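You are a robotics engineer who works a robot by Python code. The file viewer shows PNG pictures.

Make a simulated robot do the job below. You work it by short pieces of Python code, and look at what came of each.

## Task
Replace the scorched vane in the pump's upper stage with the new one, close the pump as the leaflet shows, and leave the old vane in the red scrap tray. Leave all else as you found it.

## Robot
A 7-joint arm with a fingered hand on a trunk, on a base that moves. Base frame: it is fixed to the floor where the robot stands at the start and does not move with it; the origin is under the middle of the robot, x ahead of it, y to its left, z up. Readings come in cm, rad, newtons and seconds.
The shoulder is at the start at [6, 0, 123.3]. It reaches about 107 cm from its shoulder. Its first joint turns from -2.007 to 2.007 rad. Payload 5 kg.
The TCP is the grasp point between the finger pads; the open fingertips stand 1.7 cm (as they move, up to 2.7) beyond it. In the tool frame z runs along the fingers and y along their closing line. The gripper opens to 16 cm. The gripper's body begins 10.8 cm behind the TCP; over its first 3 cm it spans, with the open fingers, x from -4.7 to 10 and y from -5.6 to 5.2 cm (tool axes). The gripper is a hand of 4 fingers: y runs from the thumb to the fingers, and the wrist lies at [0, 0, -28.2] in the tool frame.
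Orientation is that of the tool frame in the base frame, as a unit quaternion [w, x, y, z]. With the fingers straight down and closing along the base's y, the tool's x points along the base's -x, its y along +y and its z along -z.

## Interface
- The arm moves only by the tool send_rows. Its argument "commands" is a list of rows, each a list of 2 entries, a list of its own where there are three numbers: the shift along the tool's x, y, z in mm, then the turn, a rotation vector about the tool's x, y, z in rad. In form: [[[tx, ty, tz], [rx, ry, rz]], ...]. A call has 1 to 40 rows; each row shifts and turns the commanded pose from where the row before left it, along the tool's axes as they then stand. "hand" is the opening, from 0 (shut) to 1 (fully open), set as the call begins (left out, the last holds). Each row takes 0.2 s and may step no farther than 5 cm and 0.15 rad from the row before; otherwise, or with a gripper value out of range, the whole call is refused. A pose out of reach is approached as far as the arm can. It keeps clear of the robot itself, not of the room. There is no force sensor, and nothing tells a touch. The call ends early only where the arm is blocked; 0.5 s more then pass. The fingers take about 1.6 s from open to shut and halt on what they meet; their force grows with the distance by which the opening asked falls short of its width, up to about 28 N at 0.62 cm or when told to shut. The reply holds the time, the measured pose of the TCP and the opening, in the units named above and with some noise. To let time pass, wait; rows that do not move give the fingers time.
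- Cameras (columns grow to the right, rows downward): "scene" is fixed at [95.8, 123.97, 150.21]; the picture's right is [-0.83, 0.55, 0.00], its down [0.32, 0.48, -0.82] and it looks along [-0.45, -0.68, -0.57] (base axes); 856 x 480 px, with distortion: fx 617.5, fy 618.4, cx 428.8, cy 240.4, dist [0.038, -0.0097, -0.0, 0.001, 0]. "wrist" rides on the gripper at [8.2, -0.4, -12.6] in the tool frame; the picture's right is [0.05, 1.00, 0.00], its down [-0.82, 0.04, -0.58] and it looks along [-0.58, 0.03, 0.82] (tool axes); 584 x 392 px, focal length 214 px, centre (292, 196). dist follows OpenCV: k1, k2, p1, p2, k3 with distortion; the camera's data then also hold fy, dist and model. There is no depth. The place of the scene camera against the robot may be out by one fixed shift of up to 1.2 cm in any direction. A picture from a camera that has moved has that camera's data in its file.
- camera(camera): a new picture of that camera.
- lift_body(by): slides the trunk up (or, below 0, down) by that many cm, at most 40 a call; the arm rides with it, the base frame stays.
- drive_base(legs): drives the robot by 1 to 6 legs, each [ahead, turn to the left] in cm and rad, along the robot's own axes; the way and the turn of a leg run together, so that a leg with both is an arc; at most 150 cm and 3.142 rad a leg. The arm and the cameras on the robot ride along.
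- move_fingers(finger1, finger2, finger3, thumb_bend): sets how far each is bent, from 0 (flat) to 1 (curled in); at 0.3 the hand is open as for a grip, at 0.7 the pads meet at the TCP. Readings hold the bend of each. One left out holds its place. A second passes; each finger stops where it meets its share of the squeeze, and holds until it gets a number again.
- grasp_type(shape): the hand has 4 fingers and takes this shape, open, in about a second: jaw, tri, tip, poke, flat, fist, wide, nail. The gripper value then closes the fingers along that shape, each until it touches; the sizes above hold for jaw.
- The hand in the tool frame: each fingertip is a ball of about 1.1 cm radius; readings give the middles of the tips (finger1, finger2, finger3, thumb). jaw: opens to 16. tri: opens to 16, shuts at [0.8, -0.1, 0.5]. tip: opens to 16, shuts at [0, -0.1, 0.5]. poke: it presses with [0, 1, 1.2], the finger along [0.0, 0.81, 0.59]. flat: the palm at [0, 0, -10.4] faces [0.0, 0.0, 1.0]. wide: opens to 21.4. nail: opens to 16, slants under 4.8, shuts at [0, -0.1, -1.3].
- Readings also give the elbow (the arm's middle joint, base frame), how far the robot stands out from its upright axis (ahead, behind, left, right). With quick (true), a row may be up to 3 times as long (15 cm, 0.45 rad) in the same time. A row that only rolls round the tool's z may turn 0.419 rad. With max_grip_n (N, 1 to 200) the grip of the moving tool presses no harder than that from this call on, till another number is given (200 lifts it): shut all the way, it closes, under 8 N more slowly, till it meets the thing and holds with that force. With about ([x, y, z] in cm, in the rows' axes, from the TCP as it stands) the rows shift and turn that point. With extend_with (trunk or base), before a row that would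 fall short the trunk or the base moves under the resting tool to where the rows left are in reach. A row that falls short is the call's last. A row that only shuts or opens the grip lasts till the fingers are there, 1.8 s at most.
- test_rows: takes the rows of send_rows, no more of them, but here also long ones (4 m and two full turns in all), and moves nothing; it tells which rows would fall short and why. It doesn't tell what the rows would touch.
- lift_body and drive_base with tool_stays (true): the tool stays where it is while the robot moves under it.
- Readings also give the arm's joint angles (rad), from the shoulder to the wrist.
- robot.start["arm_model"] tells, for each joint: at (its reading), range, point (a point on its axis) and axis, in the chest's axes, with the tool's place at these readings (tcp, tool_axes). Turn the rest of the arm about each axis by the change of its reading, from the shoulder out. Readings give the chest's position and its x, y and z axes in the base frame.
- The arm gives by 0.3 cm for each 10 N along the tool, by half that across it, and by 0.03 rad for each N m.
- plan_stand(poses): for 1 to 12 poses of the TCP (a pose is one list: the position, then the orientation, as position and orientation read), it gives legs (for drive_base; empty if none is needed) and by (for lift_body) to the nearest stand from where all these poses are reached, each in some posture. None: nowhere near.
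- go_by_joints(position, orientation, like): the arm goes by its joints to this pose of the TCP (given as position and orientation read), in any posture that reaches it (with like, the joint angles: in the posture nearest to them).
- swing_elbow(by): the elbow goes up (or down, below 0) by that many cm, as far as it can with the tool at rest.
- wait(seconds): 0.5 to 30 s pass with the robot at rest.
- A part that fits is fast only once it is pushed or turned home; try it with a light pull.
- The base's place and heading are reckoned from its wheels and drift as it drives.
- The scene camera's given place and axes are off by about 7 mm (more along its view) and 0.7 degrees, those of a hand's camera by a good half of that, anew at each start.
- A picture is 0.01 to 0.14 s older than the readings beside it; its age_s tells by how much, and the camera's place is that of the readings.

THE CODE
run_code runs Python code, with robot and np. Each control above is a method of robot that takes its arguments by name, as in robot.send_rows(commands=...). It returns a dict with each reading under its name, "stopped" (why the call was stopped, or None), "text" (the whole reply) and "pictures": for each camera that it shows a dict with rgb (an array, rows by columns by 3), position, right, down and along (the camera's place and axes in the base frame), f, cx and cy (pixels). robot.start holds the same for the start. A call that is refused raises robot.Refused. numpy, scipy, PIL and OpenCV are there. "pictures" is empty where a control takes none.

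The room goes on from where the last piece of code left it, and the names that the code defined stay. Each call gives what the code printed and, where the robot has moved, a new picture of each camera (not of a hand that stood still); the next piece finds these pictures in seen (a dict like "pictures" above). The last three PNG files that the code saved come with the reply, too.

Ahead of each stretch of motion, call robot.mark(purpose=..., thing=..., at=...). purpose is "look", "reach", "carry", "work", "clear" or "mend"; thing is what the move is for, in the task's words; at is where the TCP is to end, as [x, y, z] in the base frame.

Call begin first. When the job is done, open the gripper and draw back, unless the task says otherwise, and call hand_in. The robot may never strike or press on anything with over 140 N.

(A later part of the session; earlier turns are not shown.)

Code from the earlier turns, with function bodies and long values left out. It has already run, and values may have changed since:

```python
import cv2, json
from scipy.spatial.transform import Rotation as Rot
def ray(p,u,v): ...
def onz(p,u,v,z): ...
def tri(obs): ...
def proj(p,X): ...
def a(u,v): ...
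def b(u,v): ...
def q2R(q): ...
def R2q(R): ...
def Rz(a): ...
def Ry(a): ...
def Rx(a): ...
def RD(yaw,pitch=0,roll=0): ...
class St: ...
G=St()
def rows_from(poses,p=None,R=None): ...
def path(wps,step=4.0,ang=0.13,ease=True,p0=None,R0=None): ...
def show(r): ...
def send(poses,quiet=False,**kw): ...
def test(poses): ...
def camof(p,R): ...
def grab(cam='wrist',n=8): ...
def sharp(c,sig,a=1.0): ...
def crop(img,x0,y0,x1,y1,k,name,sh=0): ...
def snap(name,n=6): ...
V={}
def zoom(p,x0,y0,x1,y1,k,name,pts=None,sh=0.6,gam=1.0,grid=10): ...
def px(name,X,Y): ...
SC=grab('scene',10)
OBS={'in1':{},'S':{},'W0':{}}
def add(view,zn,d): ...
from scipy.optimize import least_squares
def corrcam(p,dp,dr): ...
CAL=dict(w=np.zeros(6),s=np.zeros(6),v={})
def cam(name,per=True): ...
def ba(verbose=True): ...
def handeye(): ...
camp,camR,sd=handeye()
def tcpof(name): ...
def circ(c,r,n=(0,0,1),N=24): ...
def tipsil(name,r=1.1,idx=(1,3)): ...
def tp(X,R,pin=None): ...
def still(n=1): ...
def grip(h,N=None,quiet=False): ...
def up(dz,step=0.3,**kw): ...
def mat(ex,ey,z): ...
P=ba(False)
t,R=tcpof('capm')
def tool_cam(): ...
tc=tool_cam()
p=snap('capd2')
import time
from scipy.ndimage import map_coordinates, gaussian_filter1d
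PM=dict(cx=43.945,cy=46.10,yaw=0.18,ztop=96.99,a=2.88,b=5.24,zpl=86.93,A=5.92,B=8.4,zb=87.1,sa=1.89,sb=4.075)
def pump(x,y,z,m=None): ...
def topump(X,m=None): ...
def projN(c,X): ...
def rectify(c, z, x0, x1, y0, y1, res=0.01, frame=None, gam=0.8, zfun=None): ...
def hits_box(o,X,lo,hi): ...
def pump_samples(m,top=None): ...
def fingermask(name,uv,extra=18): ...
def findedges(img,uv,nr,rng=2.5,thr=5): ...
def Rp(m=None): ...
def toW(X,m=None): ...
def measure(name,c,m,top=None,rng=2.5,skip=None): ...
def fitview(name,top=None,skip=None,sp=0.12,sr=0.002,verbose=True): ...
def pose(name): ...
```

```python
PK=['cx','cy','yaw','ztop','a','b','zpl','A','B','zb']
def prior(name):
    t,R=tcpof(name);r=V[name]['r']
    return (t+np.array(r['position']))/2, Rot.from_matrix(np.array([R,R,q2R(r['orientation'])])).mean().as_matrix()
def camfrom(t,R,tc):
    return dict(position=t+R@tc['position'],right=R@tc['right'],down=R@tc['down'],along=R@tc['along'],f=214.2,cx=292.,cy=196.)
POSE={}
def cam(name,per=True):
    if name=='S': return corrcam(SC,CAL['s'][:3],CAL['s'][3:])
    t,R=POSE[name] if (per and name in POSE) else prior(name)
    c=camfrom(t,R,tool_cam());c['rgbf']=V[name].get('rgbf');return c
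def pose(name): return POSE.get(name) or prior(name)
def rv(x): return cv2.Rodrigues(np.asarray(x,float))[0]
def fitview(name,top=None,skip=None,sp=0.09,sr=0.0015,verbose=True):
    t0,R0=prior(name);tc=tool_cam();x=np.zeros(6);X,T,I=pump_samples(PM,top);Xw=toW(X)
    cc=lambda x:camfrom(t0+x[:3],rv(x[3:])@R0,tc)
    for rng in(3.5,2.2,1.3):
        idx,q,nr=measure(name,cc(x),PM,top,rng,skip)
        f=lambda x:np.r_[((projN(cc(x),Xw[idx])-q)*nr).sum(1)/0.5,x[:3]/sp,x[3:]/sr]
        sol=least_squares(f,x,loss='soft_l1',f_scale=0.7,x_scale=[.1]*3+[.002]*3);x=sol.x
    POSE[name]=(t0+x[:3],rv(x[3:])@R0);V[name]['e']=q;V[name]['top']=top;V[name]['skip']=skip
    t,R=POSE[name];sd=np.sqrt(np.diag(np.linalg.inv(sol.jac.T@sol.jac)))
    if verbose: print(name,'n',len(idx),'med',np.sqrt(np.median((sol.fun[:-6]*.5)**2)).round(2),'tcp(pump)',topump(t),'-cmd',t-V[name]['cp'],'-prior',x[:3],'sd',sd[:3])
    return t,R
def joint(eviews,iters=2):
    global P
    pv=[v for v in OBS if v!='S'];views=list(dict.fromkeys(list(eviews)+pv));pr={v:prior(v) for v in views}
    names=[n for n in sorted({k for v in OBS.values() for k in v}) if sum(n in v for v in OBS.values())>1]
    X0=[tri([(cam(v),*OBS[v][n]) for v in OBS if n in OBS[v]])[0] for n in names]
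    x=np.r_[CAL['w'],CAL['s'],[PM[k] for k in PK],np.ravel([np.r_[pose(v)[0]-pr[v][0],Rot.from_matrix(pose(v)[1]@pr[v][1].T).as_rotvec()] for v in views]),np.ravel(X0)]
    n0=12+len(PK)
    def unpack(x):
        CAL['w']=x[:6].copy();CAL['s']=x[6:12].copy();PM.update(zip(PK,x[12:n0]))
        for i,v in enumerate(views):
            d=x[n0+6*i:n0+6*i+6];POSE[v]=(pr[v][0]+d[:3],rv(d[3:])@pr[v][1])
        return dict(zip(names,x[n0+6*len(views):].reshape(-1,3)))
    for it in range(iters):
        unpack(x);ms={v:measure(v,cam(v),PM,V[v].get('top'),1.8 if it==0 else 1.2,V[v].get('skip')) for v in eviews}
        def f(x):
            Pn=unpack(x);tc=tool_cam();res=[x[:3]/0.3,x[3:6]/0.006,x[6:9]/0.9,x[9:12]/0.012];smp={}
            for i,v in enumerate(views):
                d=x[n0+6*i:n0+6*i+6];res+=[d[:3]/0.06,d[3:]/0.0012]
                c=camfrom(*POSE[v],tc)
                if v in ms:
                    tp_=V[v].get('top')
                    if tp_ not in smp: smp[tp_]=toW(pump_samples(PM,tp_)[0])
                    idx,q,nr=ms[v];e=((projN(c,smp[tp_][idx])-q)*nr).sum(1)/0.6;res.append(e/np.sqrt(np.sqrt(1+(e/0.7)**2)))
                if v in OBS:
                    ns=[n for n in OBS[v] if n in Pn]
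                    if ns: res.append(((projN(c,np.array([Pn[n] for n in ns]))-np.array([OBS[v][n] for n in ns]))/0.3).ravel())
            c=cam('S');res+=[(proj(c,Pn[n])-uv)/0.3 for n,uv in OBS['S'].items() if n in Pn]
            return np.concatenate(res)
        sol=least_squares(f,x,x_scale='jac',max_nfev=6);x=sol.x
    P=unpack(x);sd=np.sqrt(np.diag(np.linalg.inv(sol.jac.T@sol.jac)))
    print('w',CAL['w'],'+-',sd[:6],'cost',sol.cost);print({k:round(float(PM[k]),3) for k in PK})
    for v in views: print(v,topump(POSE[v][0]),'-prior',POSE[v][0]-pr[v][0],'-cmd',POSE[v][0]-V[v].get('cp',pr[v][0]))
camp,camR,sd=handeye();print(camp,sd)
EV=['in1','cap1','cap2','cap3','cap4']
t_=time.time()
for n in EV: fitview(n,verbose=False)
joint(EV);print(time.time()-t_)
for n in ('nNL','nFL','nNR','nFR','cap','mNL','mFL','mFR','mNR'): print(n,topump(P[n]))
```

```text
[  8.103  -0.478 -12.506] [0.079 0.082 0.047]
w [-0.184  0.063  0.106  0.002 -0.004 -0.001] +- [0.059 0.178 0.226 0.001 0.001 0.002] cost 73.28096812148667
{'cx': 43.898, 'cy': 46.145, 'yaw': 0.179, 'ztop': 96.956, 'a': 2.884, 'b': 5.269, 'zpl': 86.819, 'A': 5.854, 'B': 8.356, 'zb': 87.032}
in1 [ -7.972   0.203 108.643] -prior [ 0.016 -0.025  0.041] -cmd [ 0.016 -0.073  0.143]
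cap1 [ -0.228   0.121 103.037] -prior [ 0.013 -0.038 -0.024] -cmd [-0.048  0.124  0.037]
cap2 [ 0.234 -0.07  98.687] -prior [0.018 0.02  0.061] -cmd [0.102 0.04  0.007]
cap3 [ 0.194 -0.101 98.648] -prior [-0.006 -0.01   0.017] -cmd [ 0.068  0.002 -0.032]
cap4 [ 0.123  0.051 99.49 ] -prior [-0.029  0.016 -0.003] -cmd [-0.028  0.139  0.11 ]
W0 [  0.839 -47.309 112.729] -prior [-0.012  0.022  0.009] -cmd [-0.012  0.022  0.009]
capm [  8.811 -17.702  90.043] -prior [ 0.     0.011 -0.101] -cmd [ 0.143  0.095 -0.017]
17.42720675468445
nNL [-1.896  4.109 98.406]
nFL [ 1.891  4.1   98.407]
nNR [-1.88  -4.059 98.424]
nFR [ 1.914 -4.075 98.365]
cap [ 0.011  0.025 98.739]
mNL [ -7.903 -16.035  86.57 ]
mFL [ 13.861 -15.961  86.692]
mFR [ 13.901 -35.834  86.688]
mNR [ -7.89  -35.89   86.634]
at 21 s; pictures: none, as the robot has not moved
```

```python
tc=tool_cam()
def onplane(c,u,v,ax,val):
    o,d=ray(c,u,v);return o+d*(val-o[ax])/d[ax]
for x in (1.0,1.2,1.4): print(x,onplane(tc,238.7,186,0,x),onplane(tc,238.7,175.8,0,x),onplane(tc,357.5,188.3,0,x),onplane(tc,357.5,179.5,0,x))
t,R=pose('capm');cs=cam('S')
for uv,uw in(((346.0,179.6),(238.7,186)),((314.4,194.7),(357.5,188.3))):
    X,e=tri([(cs,*uv),(cam('capm'),*uw)]);print(R.T@(X-t),e)
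print(tri([(cs,426.4,172.5),(dict(position=pump(0,0,120),right=np.array([1.,0,0]),down=np.array([0,-1.,0]),along=np.array([0,0,-1.]),f=100,cx=0,cy=0),0,0)]))
YP=PM['yaw'];OFF=np.array([0.03,0.07,0.04])
ST={'NR':(-1.895,-4.085),'FR':(1.895,-4.085),'NL':(-1.895,4.085),'FL':(1.895,4.085)}
YA=YP-np.radians(240);YB=YP-np.radians(120)
PIN=np.array([0,-0.15,0])
R=RD(YA);tgt=tp(pump(*ST['NR'],101.3),R)
pl=path([(G.p+[0,0,3.5],G.R)],step=1.8)
pl+=path([(G.p+[-2,1.0,11],RD(-2.3)),(tgt+[2,-3,1.5],RD(-3.5)),(tgt,R)],step=3.5,ang=0.145,p0=pl[-1][0])
test(pl)
```

```text
1.0 [ 1.    -3.517 -1.716] [ 1.    -3.764 -0.522] [ 1.     3.689 -1.377] [ 1.     3.958 -0.295]
1.2 [ 1.2   -3.435 -2.024] [ 1.2   -3.675 -0.864] [ 1.2    3.564 -1.695] [ 1.2    3.826 -0.643]
1.4 [ 1.4   -3.353 -2.332] [ 1.4   -3.586 -1.205] [ 1.4    3.44  -2.012] [ 1.4    3.693 -0.992]
[ 1.321 -3.378 -2.22 ] [0.01, 0.01]
[ 1.061  3.651 -1.597] [0.07, 0.07]
(array([43.923, 46.129, 98.486]), [0.03, 0.03])
21 every row is in reach
fingertips at the last pose, as now bent (base frame): [[35.2, 31.5, 102.5], [40.5, 39.9, 100.7], [31.3, 36.0, 102.7], [44.8, 43.5, 101.0]]
at 21 s; pictures: scene, wrist
```

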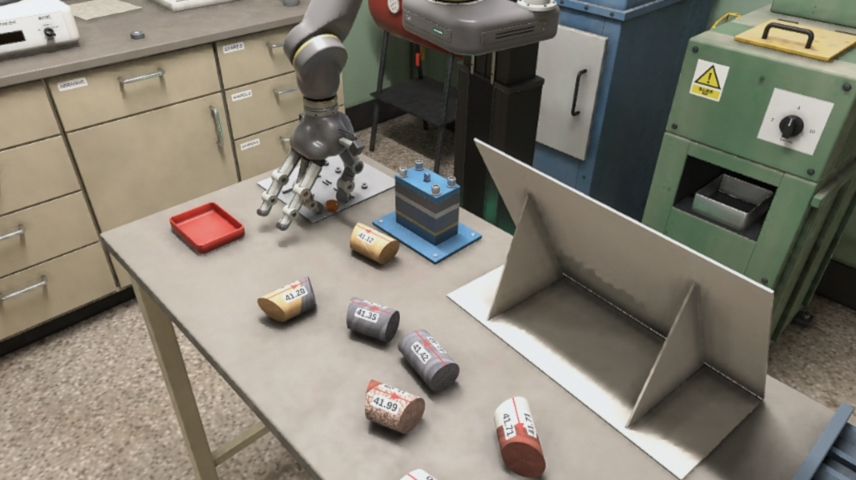

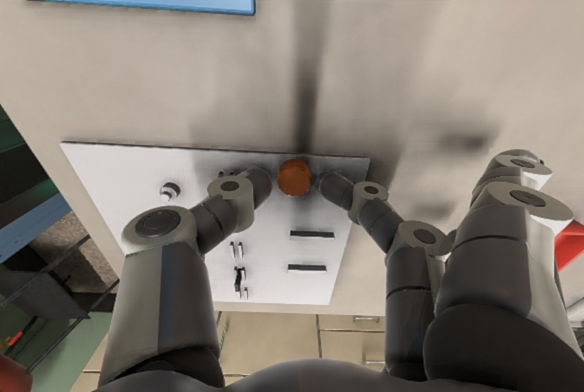

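```python
send(pl[:2],quiet=True)
robot.mark(purpose='reach',thing='near right nut',at=[float(x) for x in tgt-[0,0,2.6]])
send(pl[2:],hand=0.15)
p=snap('n1a');fitview('n1a');EV.append('n1a')
def hexa(X,ang,r=0.75): return [np.array(X)+r*np.array([np.cos(YP+ang+k*np.pi/3),np.sin(YP+ang+k*np.pi/3),0]) for k in range(6)]
c=cam('n1a')
pts=[tuple(proj(c,x))+((255,0,0),) for n in ST for x in hexa(pump(*ST[n],98.41),0)]
zoom(p,190,20,400,230,5,'a.png',list(p['e'])+pts)
```

```text
t 25.7 pos [42.62, 41.8, 101.22] cmd [ 42.615  41.621 101.26 ] w 2.55 stopped None q [-1.599, 0.88, -1.058, 1.758, 0.532, 1.244, 2.313]
 rot err [-0.001  0.003 -0.001] tips [[2.94, 12.5, -1.52], [-0.06, 2.22, 0.61], [-3.03, 12.55, -1.49], [-0.03, -2.39, 0.33]] chest [-0.03, -0.03, 123.29]
n1a n 106 med 0.1 tcp(pump) [ -1.928  -4.336 101.235] -cmd [ 0.157 -0.085 -0.025] -prior [ 0.051 -0.184 -0.055] sd [0.014 0.026 0.052]
at 26 s; pictures: scene, wrist, a.png
```

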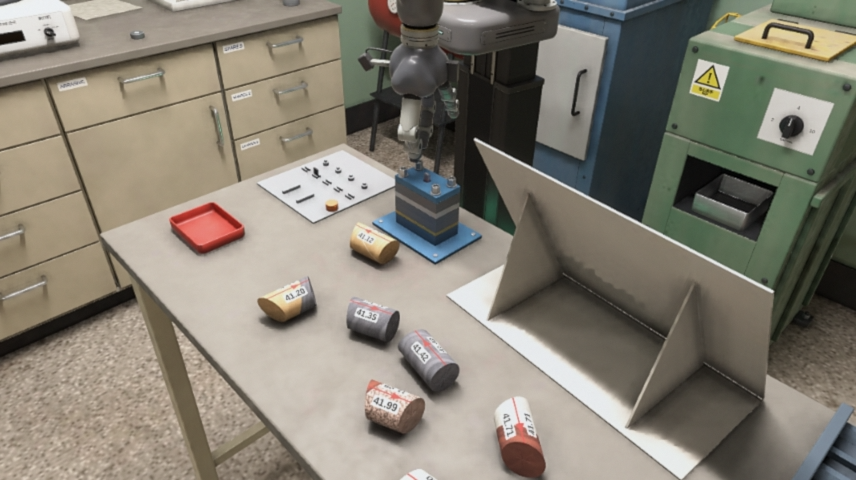

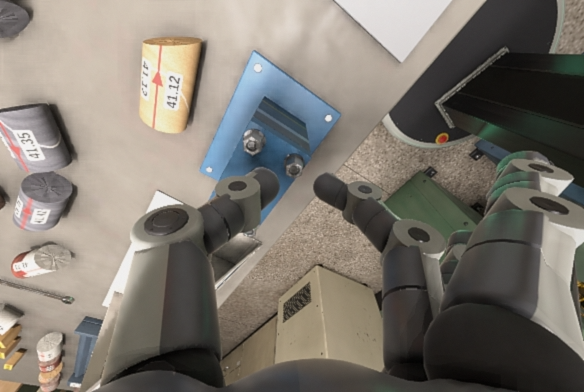

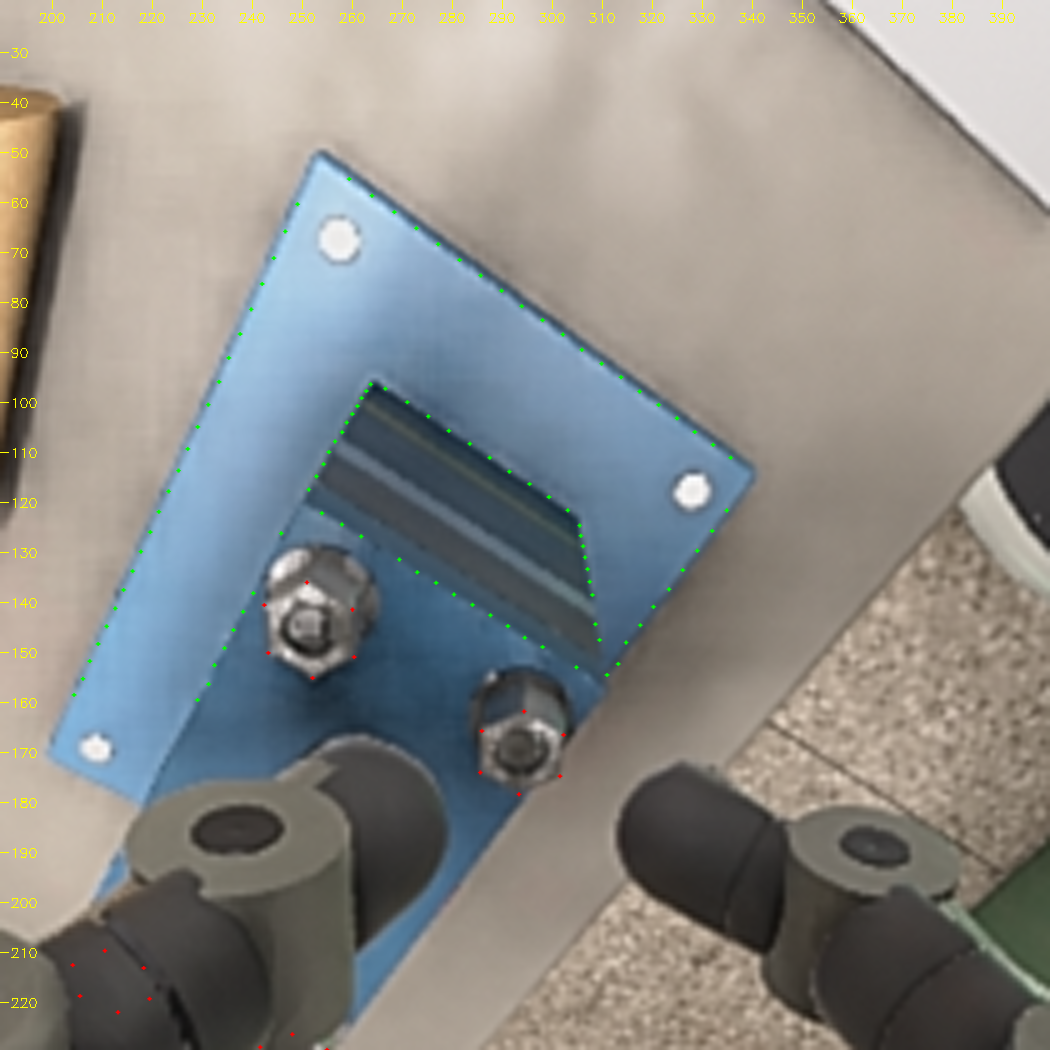

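```python
add('n1a','a.png',dict(bFR=(339,240),bNR=(693,491),bFL=(96,748),nFR=(310,627),nNR=(521,751)))
print(G.last['elbow'])
joint(EV)
for n in ('nNL','nFL','nNR','nFR','cap'): print(n,topump(P[n]))
t,R=pose('n1a');print(R.T@(pump(*ST['NR'],98.41)-t),Rot.from_matrix(G.R.T@R).as_rotvec())
```

```text
[8.47, 31.15, 146.36]
w [-0.155 -0.077  0.168  0.002 -0.005  0.   ] +- [0.037 0.159 0.217 0.001 0.001 0.001] cost 78.02366932553116
{'cx': 43.893, 'cy': 46.227, 'yaw': 0.178, 'ztop': 96.811, 'a': 2.885, 'b': 5.269, 'zpl': 86.656, 'A': 5.862, 'B': 8.353, 'zb': 86.892}
in1 [ -7.937   0.156 108.651] -prior [0.053 0.027 0.049] -cmd [ 0.053 -0.021  0.151]
cap1 [ -0.251   0.044 103.039] -prior [-0.001 -0.036 -0.023] -cmd [-0.062  0.126  0.039]
cap2 [ 0.212 -0.147 98.683] -prior [0.006 0.022 0.056] -cmd [0.089 0.042 0.003]
cap3 [ 0.173 -0.177 98.646] -prior [-0.018 -0.007  0.015] -cmd [ 0.057  0.006 -0.034]
cap4 [ 0.101 -0.027 99.483] -prior [-0.042  0.018 -0.009] -cmd [-0.041  0.141  0.103]
n1a [ -1.945  -4.287 101.284] -prior [ 0.016 -0.055 -0.006] -cmd [0.121 0.043 0.024]
W0 [  0.903 -47.39  112.736] -prior [0.005 0.025 0.016] -cmd [0.005 0.025 0.016]
capm [  8.802 -17.778  90.045] -prior [-0.019  0.003 -0.099] -cmd [ 0.124  0.086 -0.015]
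nNL [-1.899  4.101 98.244]
nFL [ 1.896  4.094 98.244]
nNR [-1.886 -4.097 98.245]
nFR [ 1.916 -4.104 98.194]
cap [ 0.012  0.011 98.578]
[-0.155 -0.146  2.874] [-0.001  0.002 -0.001]
at 26 s; pictures: none, as the robot has not moved
```

```python
def intool(name,X):
    t,R=pose(name);return R.T@(np.array(X)-t)
def overlay(name,fn,pts,box=(245,140,345,220),k=10,gam=0.75):
    c=cam(name);zoom(V[name],*box,k,fn,[tuple(proj(c,x)) for x in pts],gam=gam)
OFF=np.array([0.10,0.05,0.03])
R=RD(YA);tgt=tp(pump(*ST['NR'],98.53),R)
send(path([(tgt,R)],step=0.9))
p=snap('n1b');fitview('n1b');print(intool('n1b',pump(*ST['NR'],98.25)))
overlay('n1b','a.png',hexa(pump(*ST['NR'],98.25),0))
```

```text
t 27.1 pos [42.41, 41.84, 98.61] cmd [42.535 41.725 98.5  ] w 2.61 stopped None q [-1.59, 0.922, -1.038, 1.77, 0.599, 1.206, 2.292]
 rot err [ 0.004  0.    -0.002] tips [[2.94, 12.5, -1.52], [-0.06, 2.22, 0.61], [-3.03, 12.55, -1.49], [-0.03, -2.39, 0.33]] chest [-0.05, -0.05, 123.2]
n1b n 97 med 0.12 tcp(pump) [-2.08  -4.19  98.564] -cmd [0.051 0.01  0.064] -prior [ 0.055 -0.071 -0.088] sd [0.011 0.027 0.05 ]
[ 0.002 -0.213  0.315]
at 27 s; pictures: scene, wrist, a.png
```

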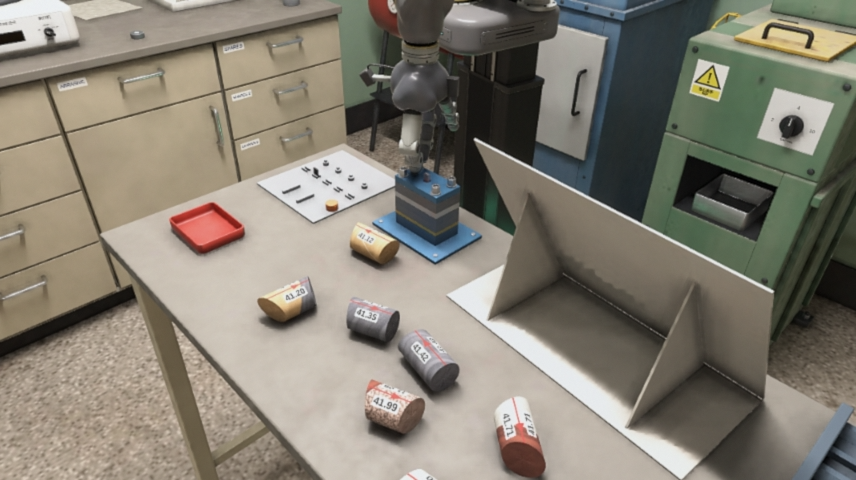

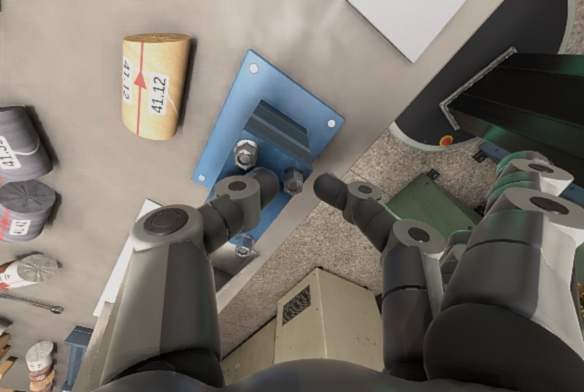

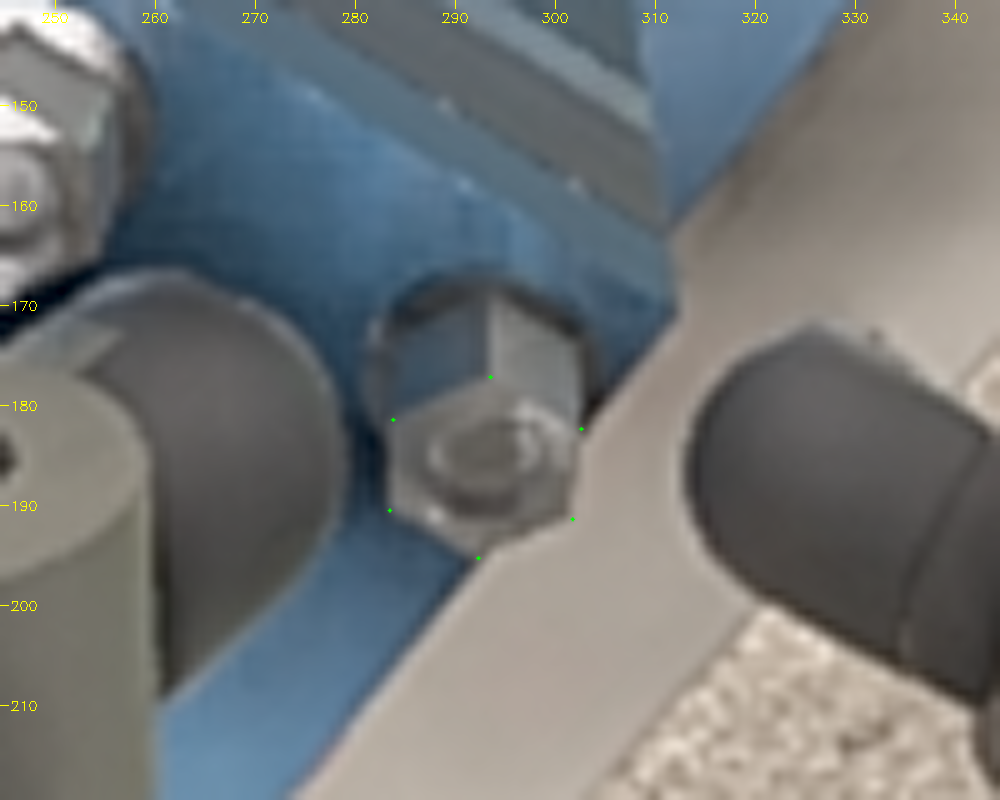

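```python
PIN=np.array([0,0.0,0])
send([(G.p+G.R@np.array([0,-0.19,0.14]),G.R)],quiet=True)
r=grip(0.04,18)
p=snap('n1c');fitview('n1c');print(intool('n1c',pump(*ST['NR'],98.25)))
overlay('n1c','a.png',hexa(pump(*ST['NR'],98.25),0))
```

```text
t 28.8 pos [42.56, 41.9, 98.41] cmd [42.68  41.848 98.36 ] w 1.02 stopped None q [-1.587, 0.927, -1.035, 1.761, 0.595, 1.211, 2.293]
 rot err [-0.002  0.001 -0.004] tips [[2.99, 11.07, -0.32], [-0.03, 1.02, 0.42], [-3.02, 11.21, -0.44], [0.01, -1.46, 0.2]] chest [0.02, -0.04, 123.35]
n1c n 97 med 0.11 tcp(pump) [-2.052 -4.107 98.43 ] -cmd [-0.081 -0.025  0.07 ] -prior [-0.019 -0.021 -0.042] sd [0.015 0.025 0.048]
[ 0.06  -0.147  0.18 ]
at 29 s; pictures: scene, wrist, a.png
```

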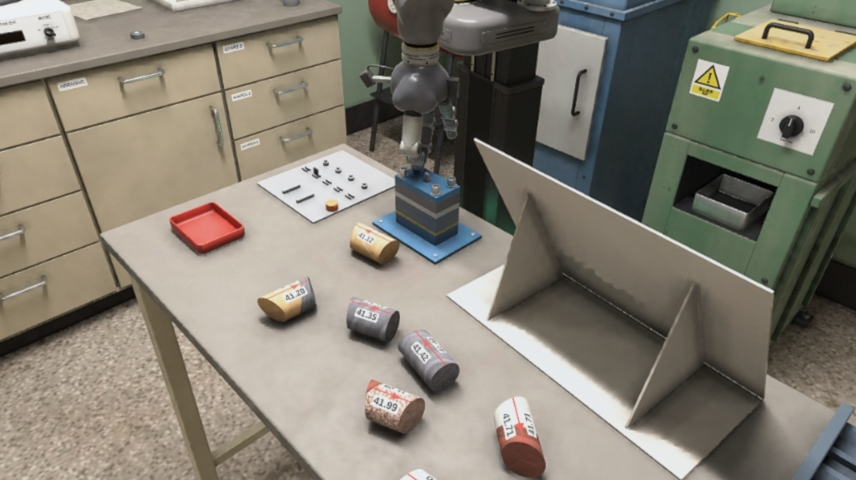

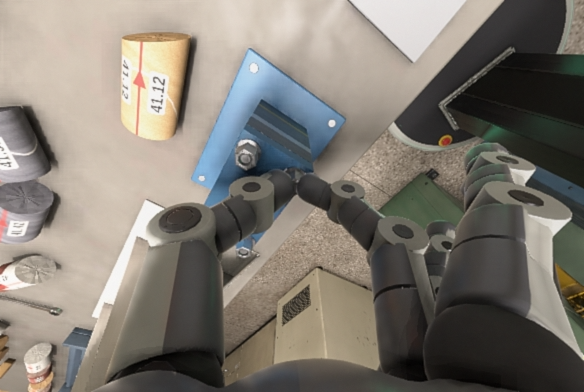

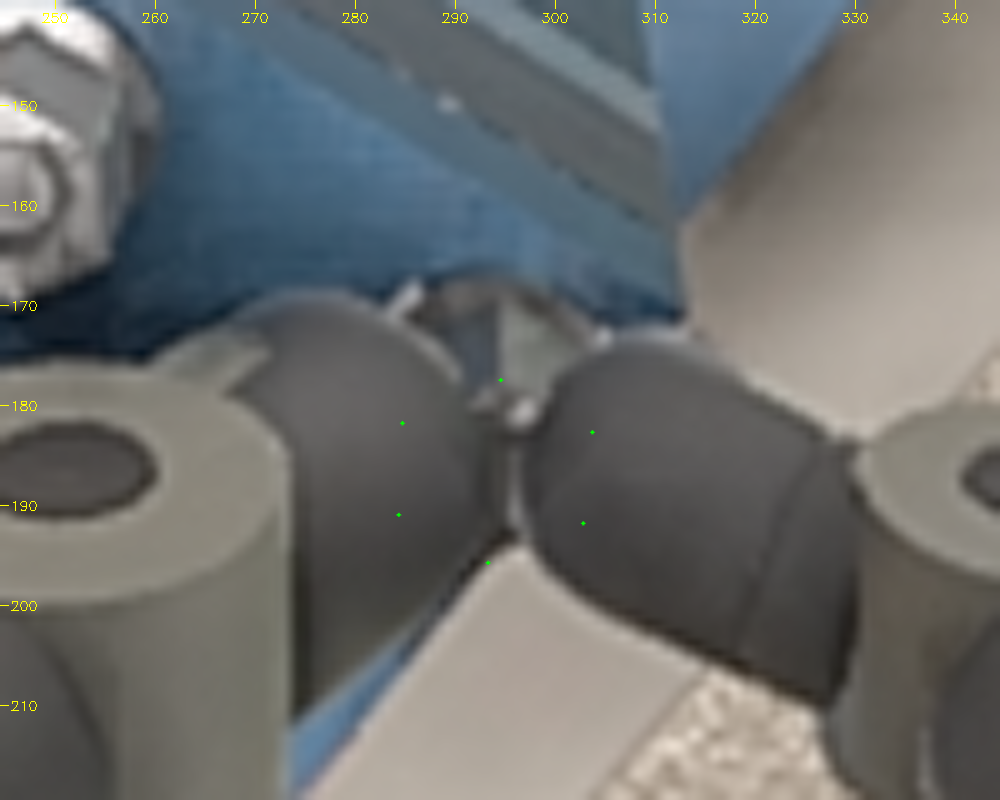

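```python
S1=grab('scene',10);cs=cam('S');t,R=pose('n1c')
pts=[tuple(proj(cs,x))+((255,0,0),) for x in hexa(pump(*ST['NR'],98.25),0)]
for i in (1,3):
    X=t+R@np.array(G.last['fingertips'][i]);pts+=[tuple(proj(cs,x)) for x in circ(X,1.1,X-cs['position'])]
zoom(S1,385,125,465,200,13,'a.png',pts,gam=0.7)
tc=tool_cam();pts=[]
for i in (1,3):
    X=np.array(G.last['fingertips'][i]);pts+=[tuple(proj(tc,x)) for x in circ(X,1.1,X-tc['position'])]
zoom(V['n1c'],255,155,335,215,14,'b.png',pts,gam=0.55)
print(G.last['text'])
```

```text
t: 28.8
position: [42.56, 41.9, 98.41]
orientation: [0.001, 0.908, -0.419, 0.0]
gripper_width: 1.02
shape: tip
bend: [0.13, 0.71, 0.13, 0.68]
fingertips: [[2.99, 11.07, -0.32], [-0.03, 1.02, 0.42], [-3.02, 11.21, -0.44], [0.01, -1.46, 0.2]]
joint angles: [-1.587, 0.927, -1.035, 1.761, 0.595, 1.211, 2.293]
elbow: [8.68, 32.09, 144.89]
joints allow a turn about the tool's z of: [1.396, -6.283]
trunk travel left (down, up): [-84.2, 14.8]
robot x, y, heading: [-0.18, -0.1, 0.004]
stands out: [50.7, 30.2, 48.0, 34.5]
chest position: [0.02, -0.04, 123.35]
chest axes: [[1.0, 0.0, 0.0001], [0.0, 1.0, -0.0001], [-0.0001, 0.0001, 1.0]]
at 29 s; pictures: a.png, b.png
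```

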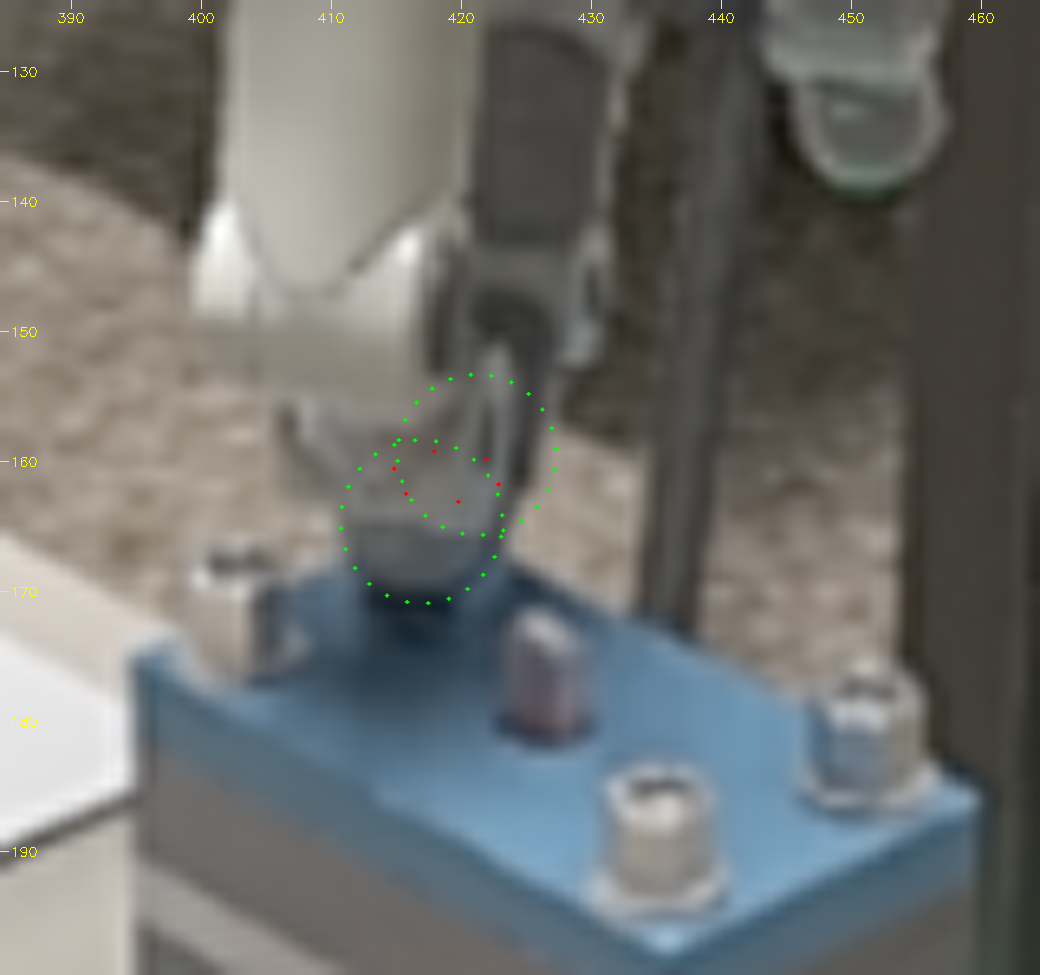

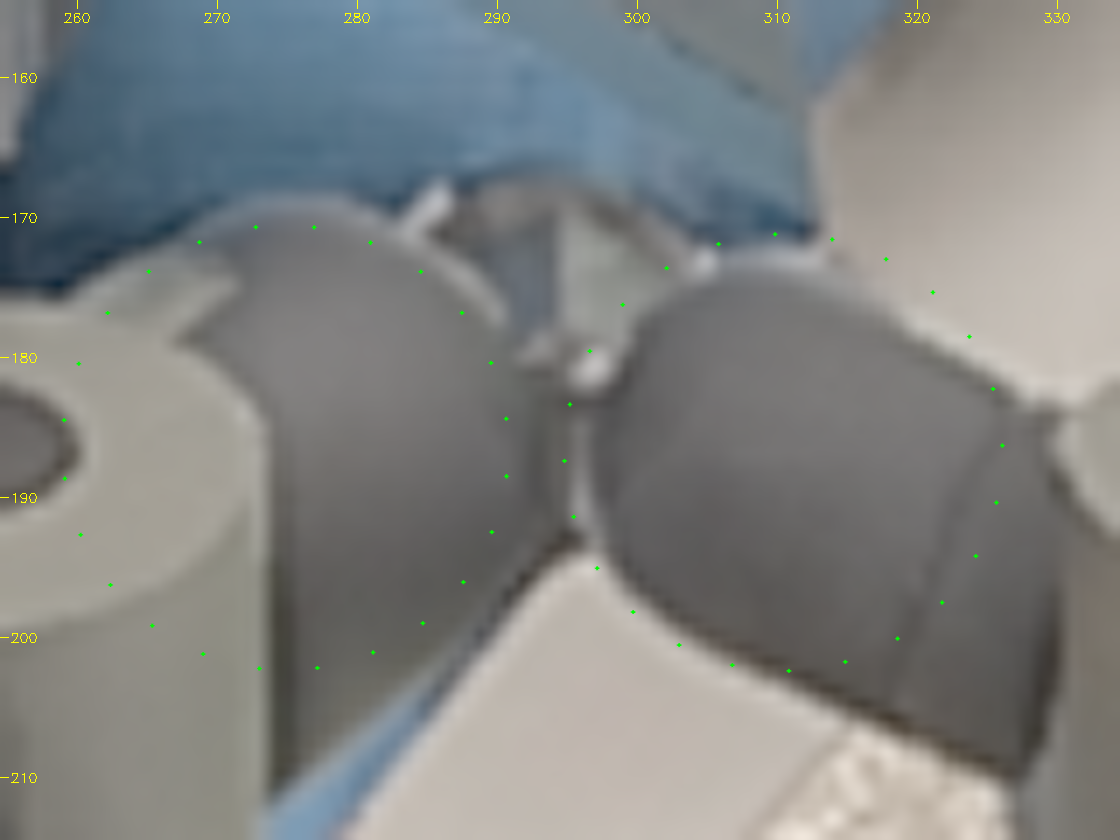

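```python
def roll(dyaw,maxstep=0.36,**kw):
    n=int(np.ceil(abs(dyaw)/maxstep))+1;w=np.ones(n);w[0]=0.55;w[-1]=0.45
    u=np.cumsum(w)/w.sum();R0=G.R.copy()
    rows=[[[0.,0.,0.],[0.,0.,float(-dyaw*x/w.sum())]] for x in w]
    r=robot.send_rows(commands=rows,**kw);G.R=R0@Rz(-dyaw);G.last=r
    if r['stopped']: print(r['text']);raise RuntimeError('stopped')
    return r
robot.mark(purpose='work',thing='near right nut',at=[float(x) for x in G.p])
r=roll(YB-YA,0.3);show(r)
p=snap('n1d');fitview('n1d');print(intool('n1d',pump(*ST['NR'],98.25)))
overlay('n1d','a.png',hexa(pump(*ST['NR'],98.25),0))
S1=grab('scene',10);zoom(S1,385,125,465,200,10,'b.png',gam=0.7)
```

```text
t 30.9 pos [42.63, 41.92, 98.44] cmd [42.68  41.848 98.36 ] w 0.8 stopped None q [-1.246, 0.681, -0.515, 1.765, 0.19, 0.946, 0.606]
 rot err [-0.002  0.003 -0.007] tips [[3.06, 9.5, 0.41], [-0.05, 1.16, 0.47], [-3.05, 9.43, 0.52], [0.03, -1.31, 0.2]] chest [0.05, -0.06, 123.33]
n1d n 75 med 0.1 tcp(pump) [-1.968 -4.054 98.434] -cmd [-0.008  0.041  0.074] -prior [-0.086 -0.019 -0.112] sd [0.011 0.008 0.032]
[0.009 0.078 0.184]
at 31 s; pictures: scene, wrist, a.png, b.png
```

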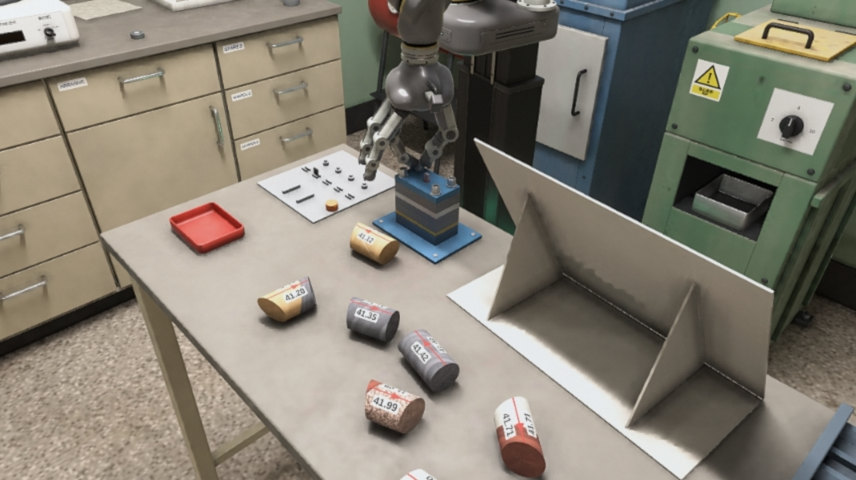

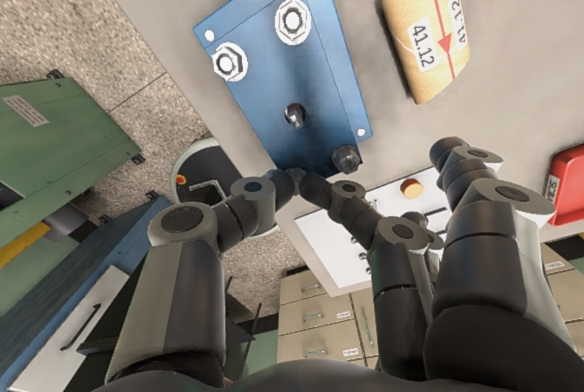

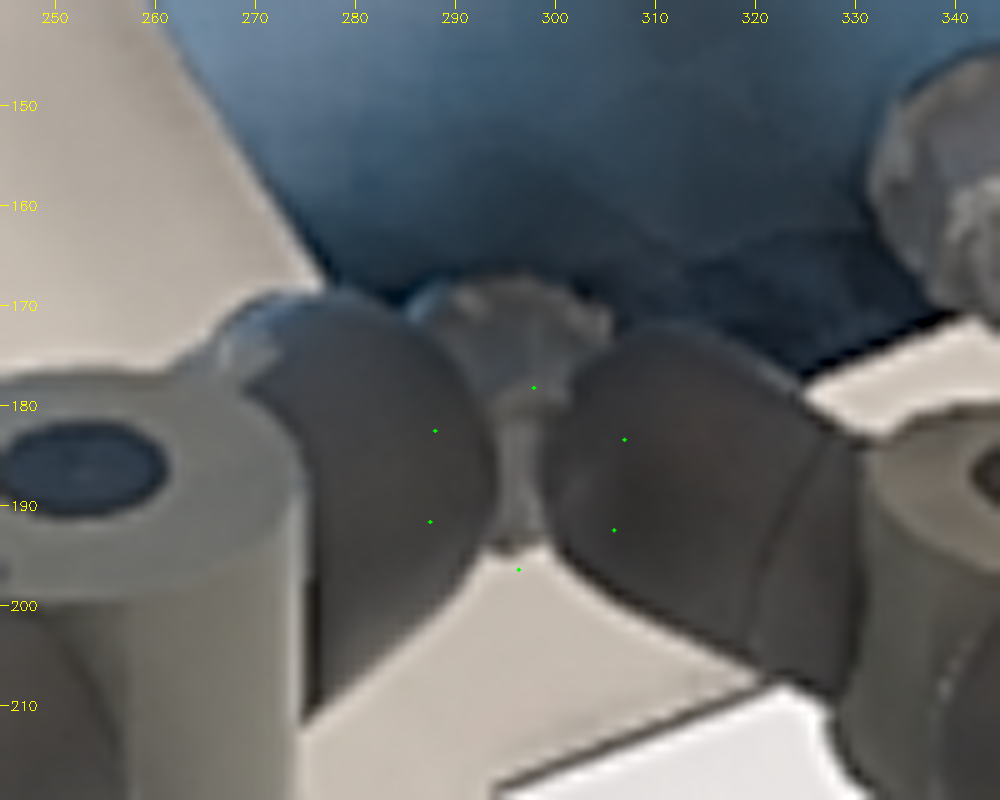

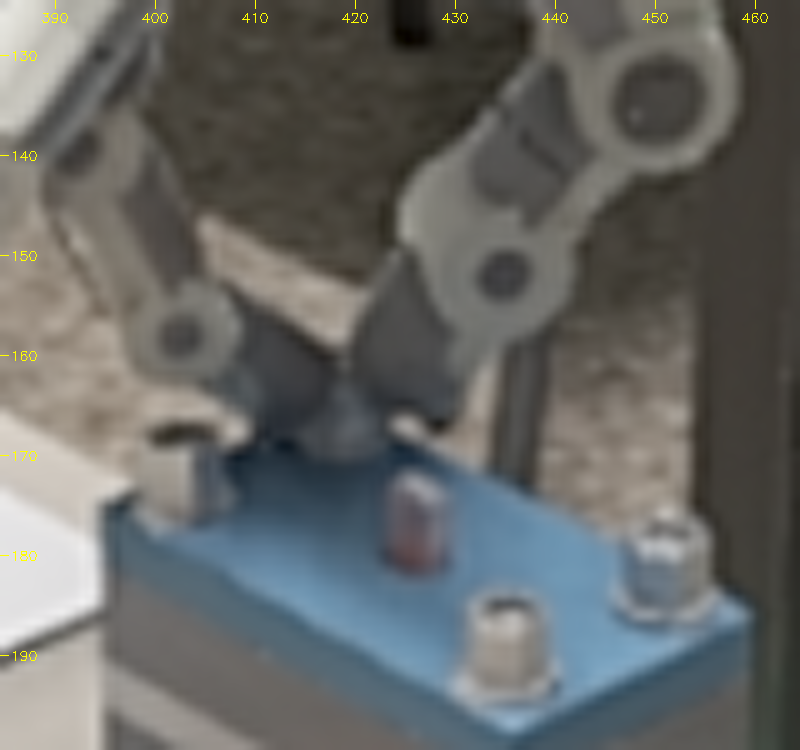

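```python
up(0.4,0.2)
p=snap('n1e');fitview('n1e');print(intool('n1e',pump(*ST['NR'],98.25)))
overlay('n1e','a.png',hexa(pump(*ST['NR'],98.25),0),gam=0.55)
S1=grab('scene',10);zoom(S1,395,140,445,185,16,'b.png',gam=0.6)
```

```text
t 31.8 pos [42.64, 41.88, 98.74] cmd [42.68  41.848 98.76 ] w 0.77 stopped None q [-1.246, 0.677, -0.517, 1.763, 0.187, 0.953, 0.607]
 rot err [ 0.     0.    -0.004] tips [[3.06, 9.5, 0.41], [0.04, 1.18, 0.51], [-3.05, 9.43, 0.52], [-0.02, -1.38, 0.21]] chest [0.06, -0.03, 123.33]
n1e n 76 med 0.12 tcp(pump) [-1.927 -4.049 98.716] -cmd [ 0.031  0.054 -0.044] -prior [-0.022  0.024 -0.11 ] sd [0.011 0.009 0.032]
[-0.018  0.043  0.466]
at 33 s; pictures: scene, wrist, a.png, b.png
```

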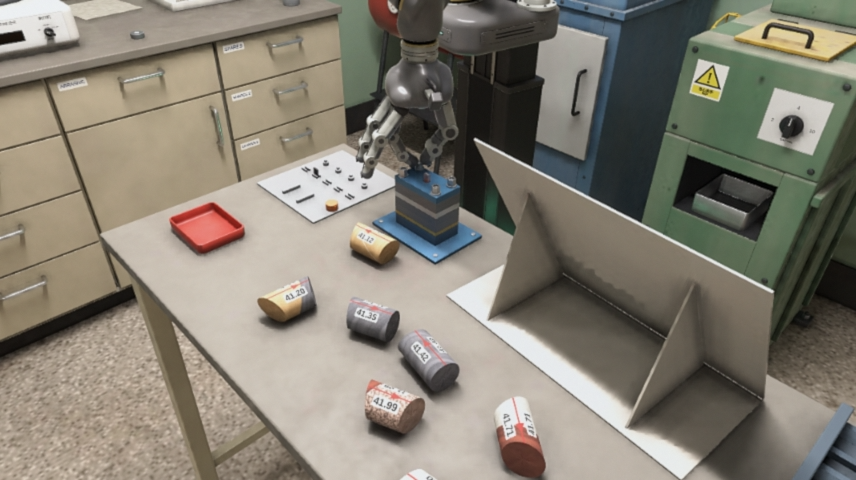

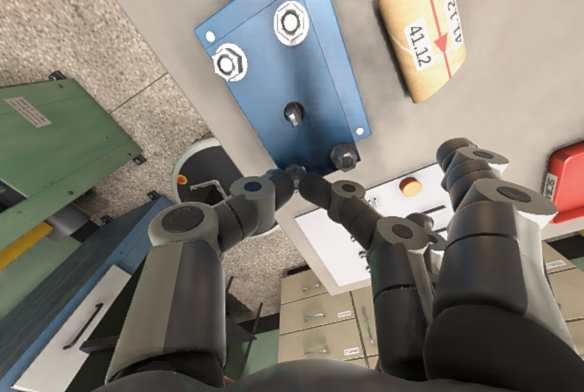

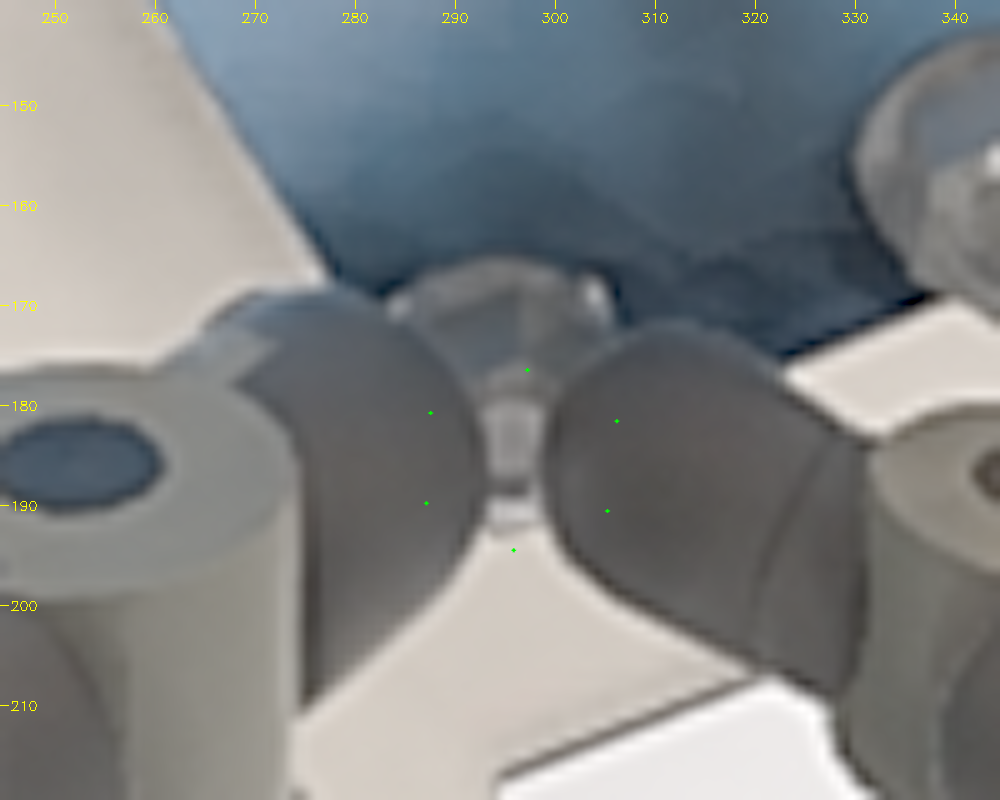

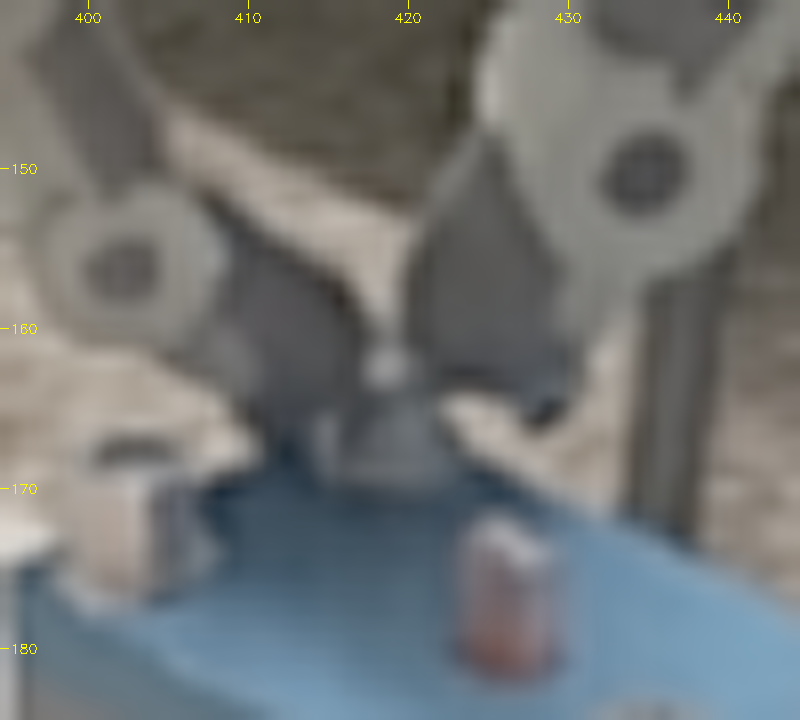

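```python
cs=cam('S');t,R=pose('n1e')
pts=[tuple(proj(cs,x))+((255,0,0),) for x in hexa(pump(*ST['NR'],98.25),0)]+[tuple(proj(cs,x))+((255,255,0),) for x in circ(pump(*ST['NR'],97.0),0.85)]
pts+=[tuple(proj(cs,x))+((255,0,0),) for x in hexa(pump(*ST['FR'],98.25),0)]
for i in (1,3):
    X=t+R@np.array(G.last['fingertips'][i]);pts+=[tuple(proj(cs,x)) for x in circ(X,1.1,X-cs['position'])]+[tuple(proj(cs,X))]
zoom(S1,393,138,445,185,20,'b.png',pts,gam=0.6)
print(R.T@cs['along'],G.last['bend'])
for uv,uw in(((434.4,150.0),(251.8,186.0)),((401.7,156.0),(349,187.3))):
    X,e=tri([(cs,*uv),(cam('n1e'),*uw)]);print(R.T@(X-t),e)
zoom(V['n1e'],225,150,375,230,8,'a.png',gam=0.55)
```

```text
[-0.796 -0.204  0.57 ] [0.27, 0.7, 0.27, 0.68]
[ 1.507 -2.489 -2.215] [0.11, 0.11]
[ 1.086  3.263 -1.352] [0.13, 0.13]
at 33 s; pictures: b.png, a.png
```

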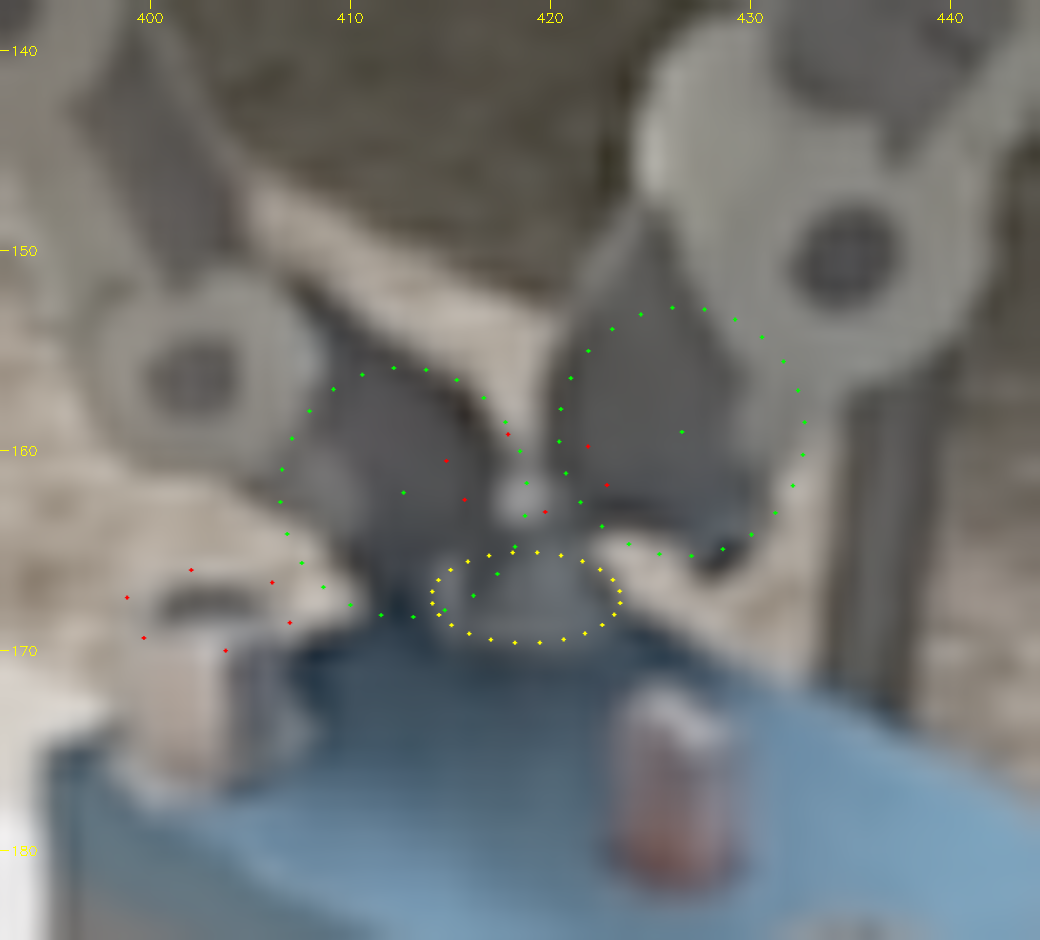

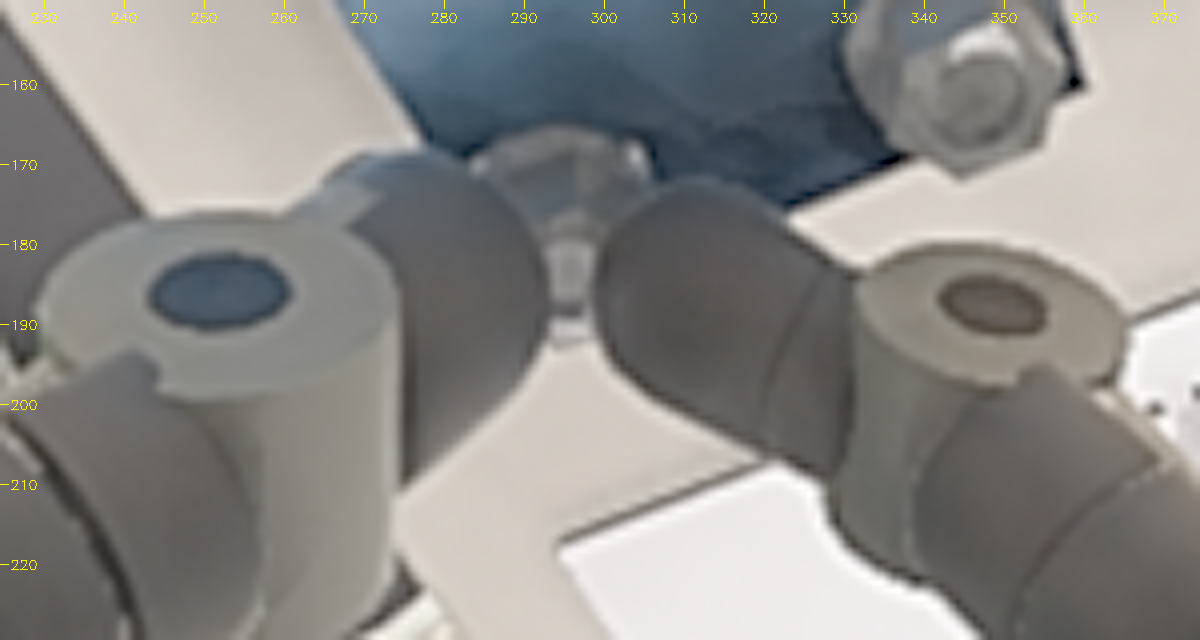

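```python
grip(0.15)
p=snap('n1f',10);fitview('n1f');print(intool('n1f',pump(*ST['NR'],98.25)))
overlay('n1f','a.png',hexa(pump(*ST['NR'],98.25),0)+hexa(pump(*ST['FR'],98.25),0),box=(265,135,365,205),k=12,gam=0.55)
S1=grab('scene',10);zoom(S1,393,138,445,185,16,'b.png',gam=0.6)
```

```text
t 34.3 pos [42.69, 41.98, 98.92] cmd [42.68  41.848 98.76 ] w 2.36 stopped None q [-1.248, 0.675, -0.517, 1.761, 0.187, 0.955, 0.609]
 rot err [ 0.     0.    -0.004] tips [[3.02, 12.39, -1.39], [0.03, 2.21, 0.59], [-2.95, 12.44, -1.35], [-0.06, -2.43, 0.42]] chest [0.03, -0.03, 123.34]
n1f n 90 med 0.11 tcp(pump) [-2.029 -4.038 98.842] -cmd [-0.07   0.046  0.082] -prior [-0.11  -0.024 -0.05 ] sd [0.011 0.009 0.027]
[0.022 0.135 0.593]
at 34 s; pictures: scene, wrist, a.png, b.png
```

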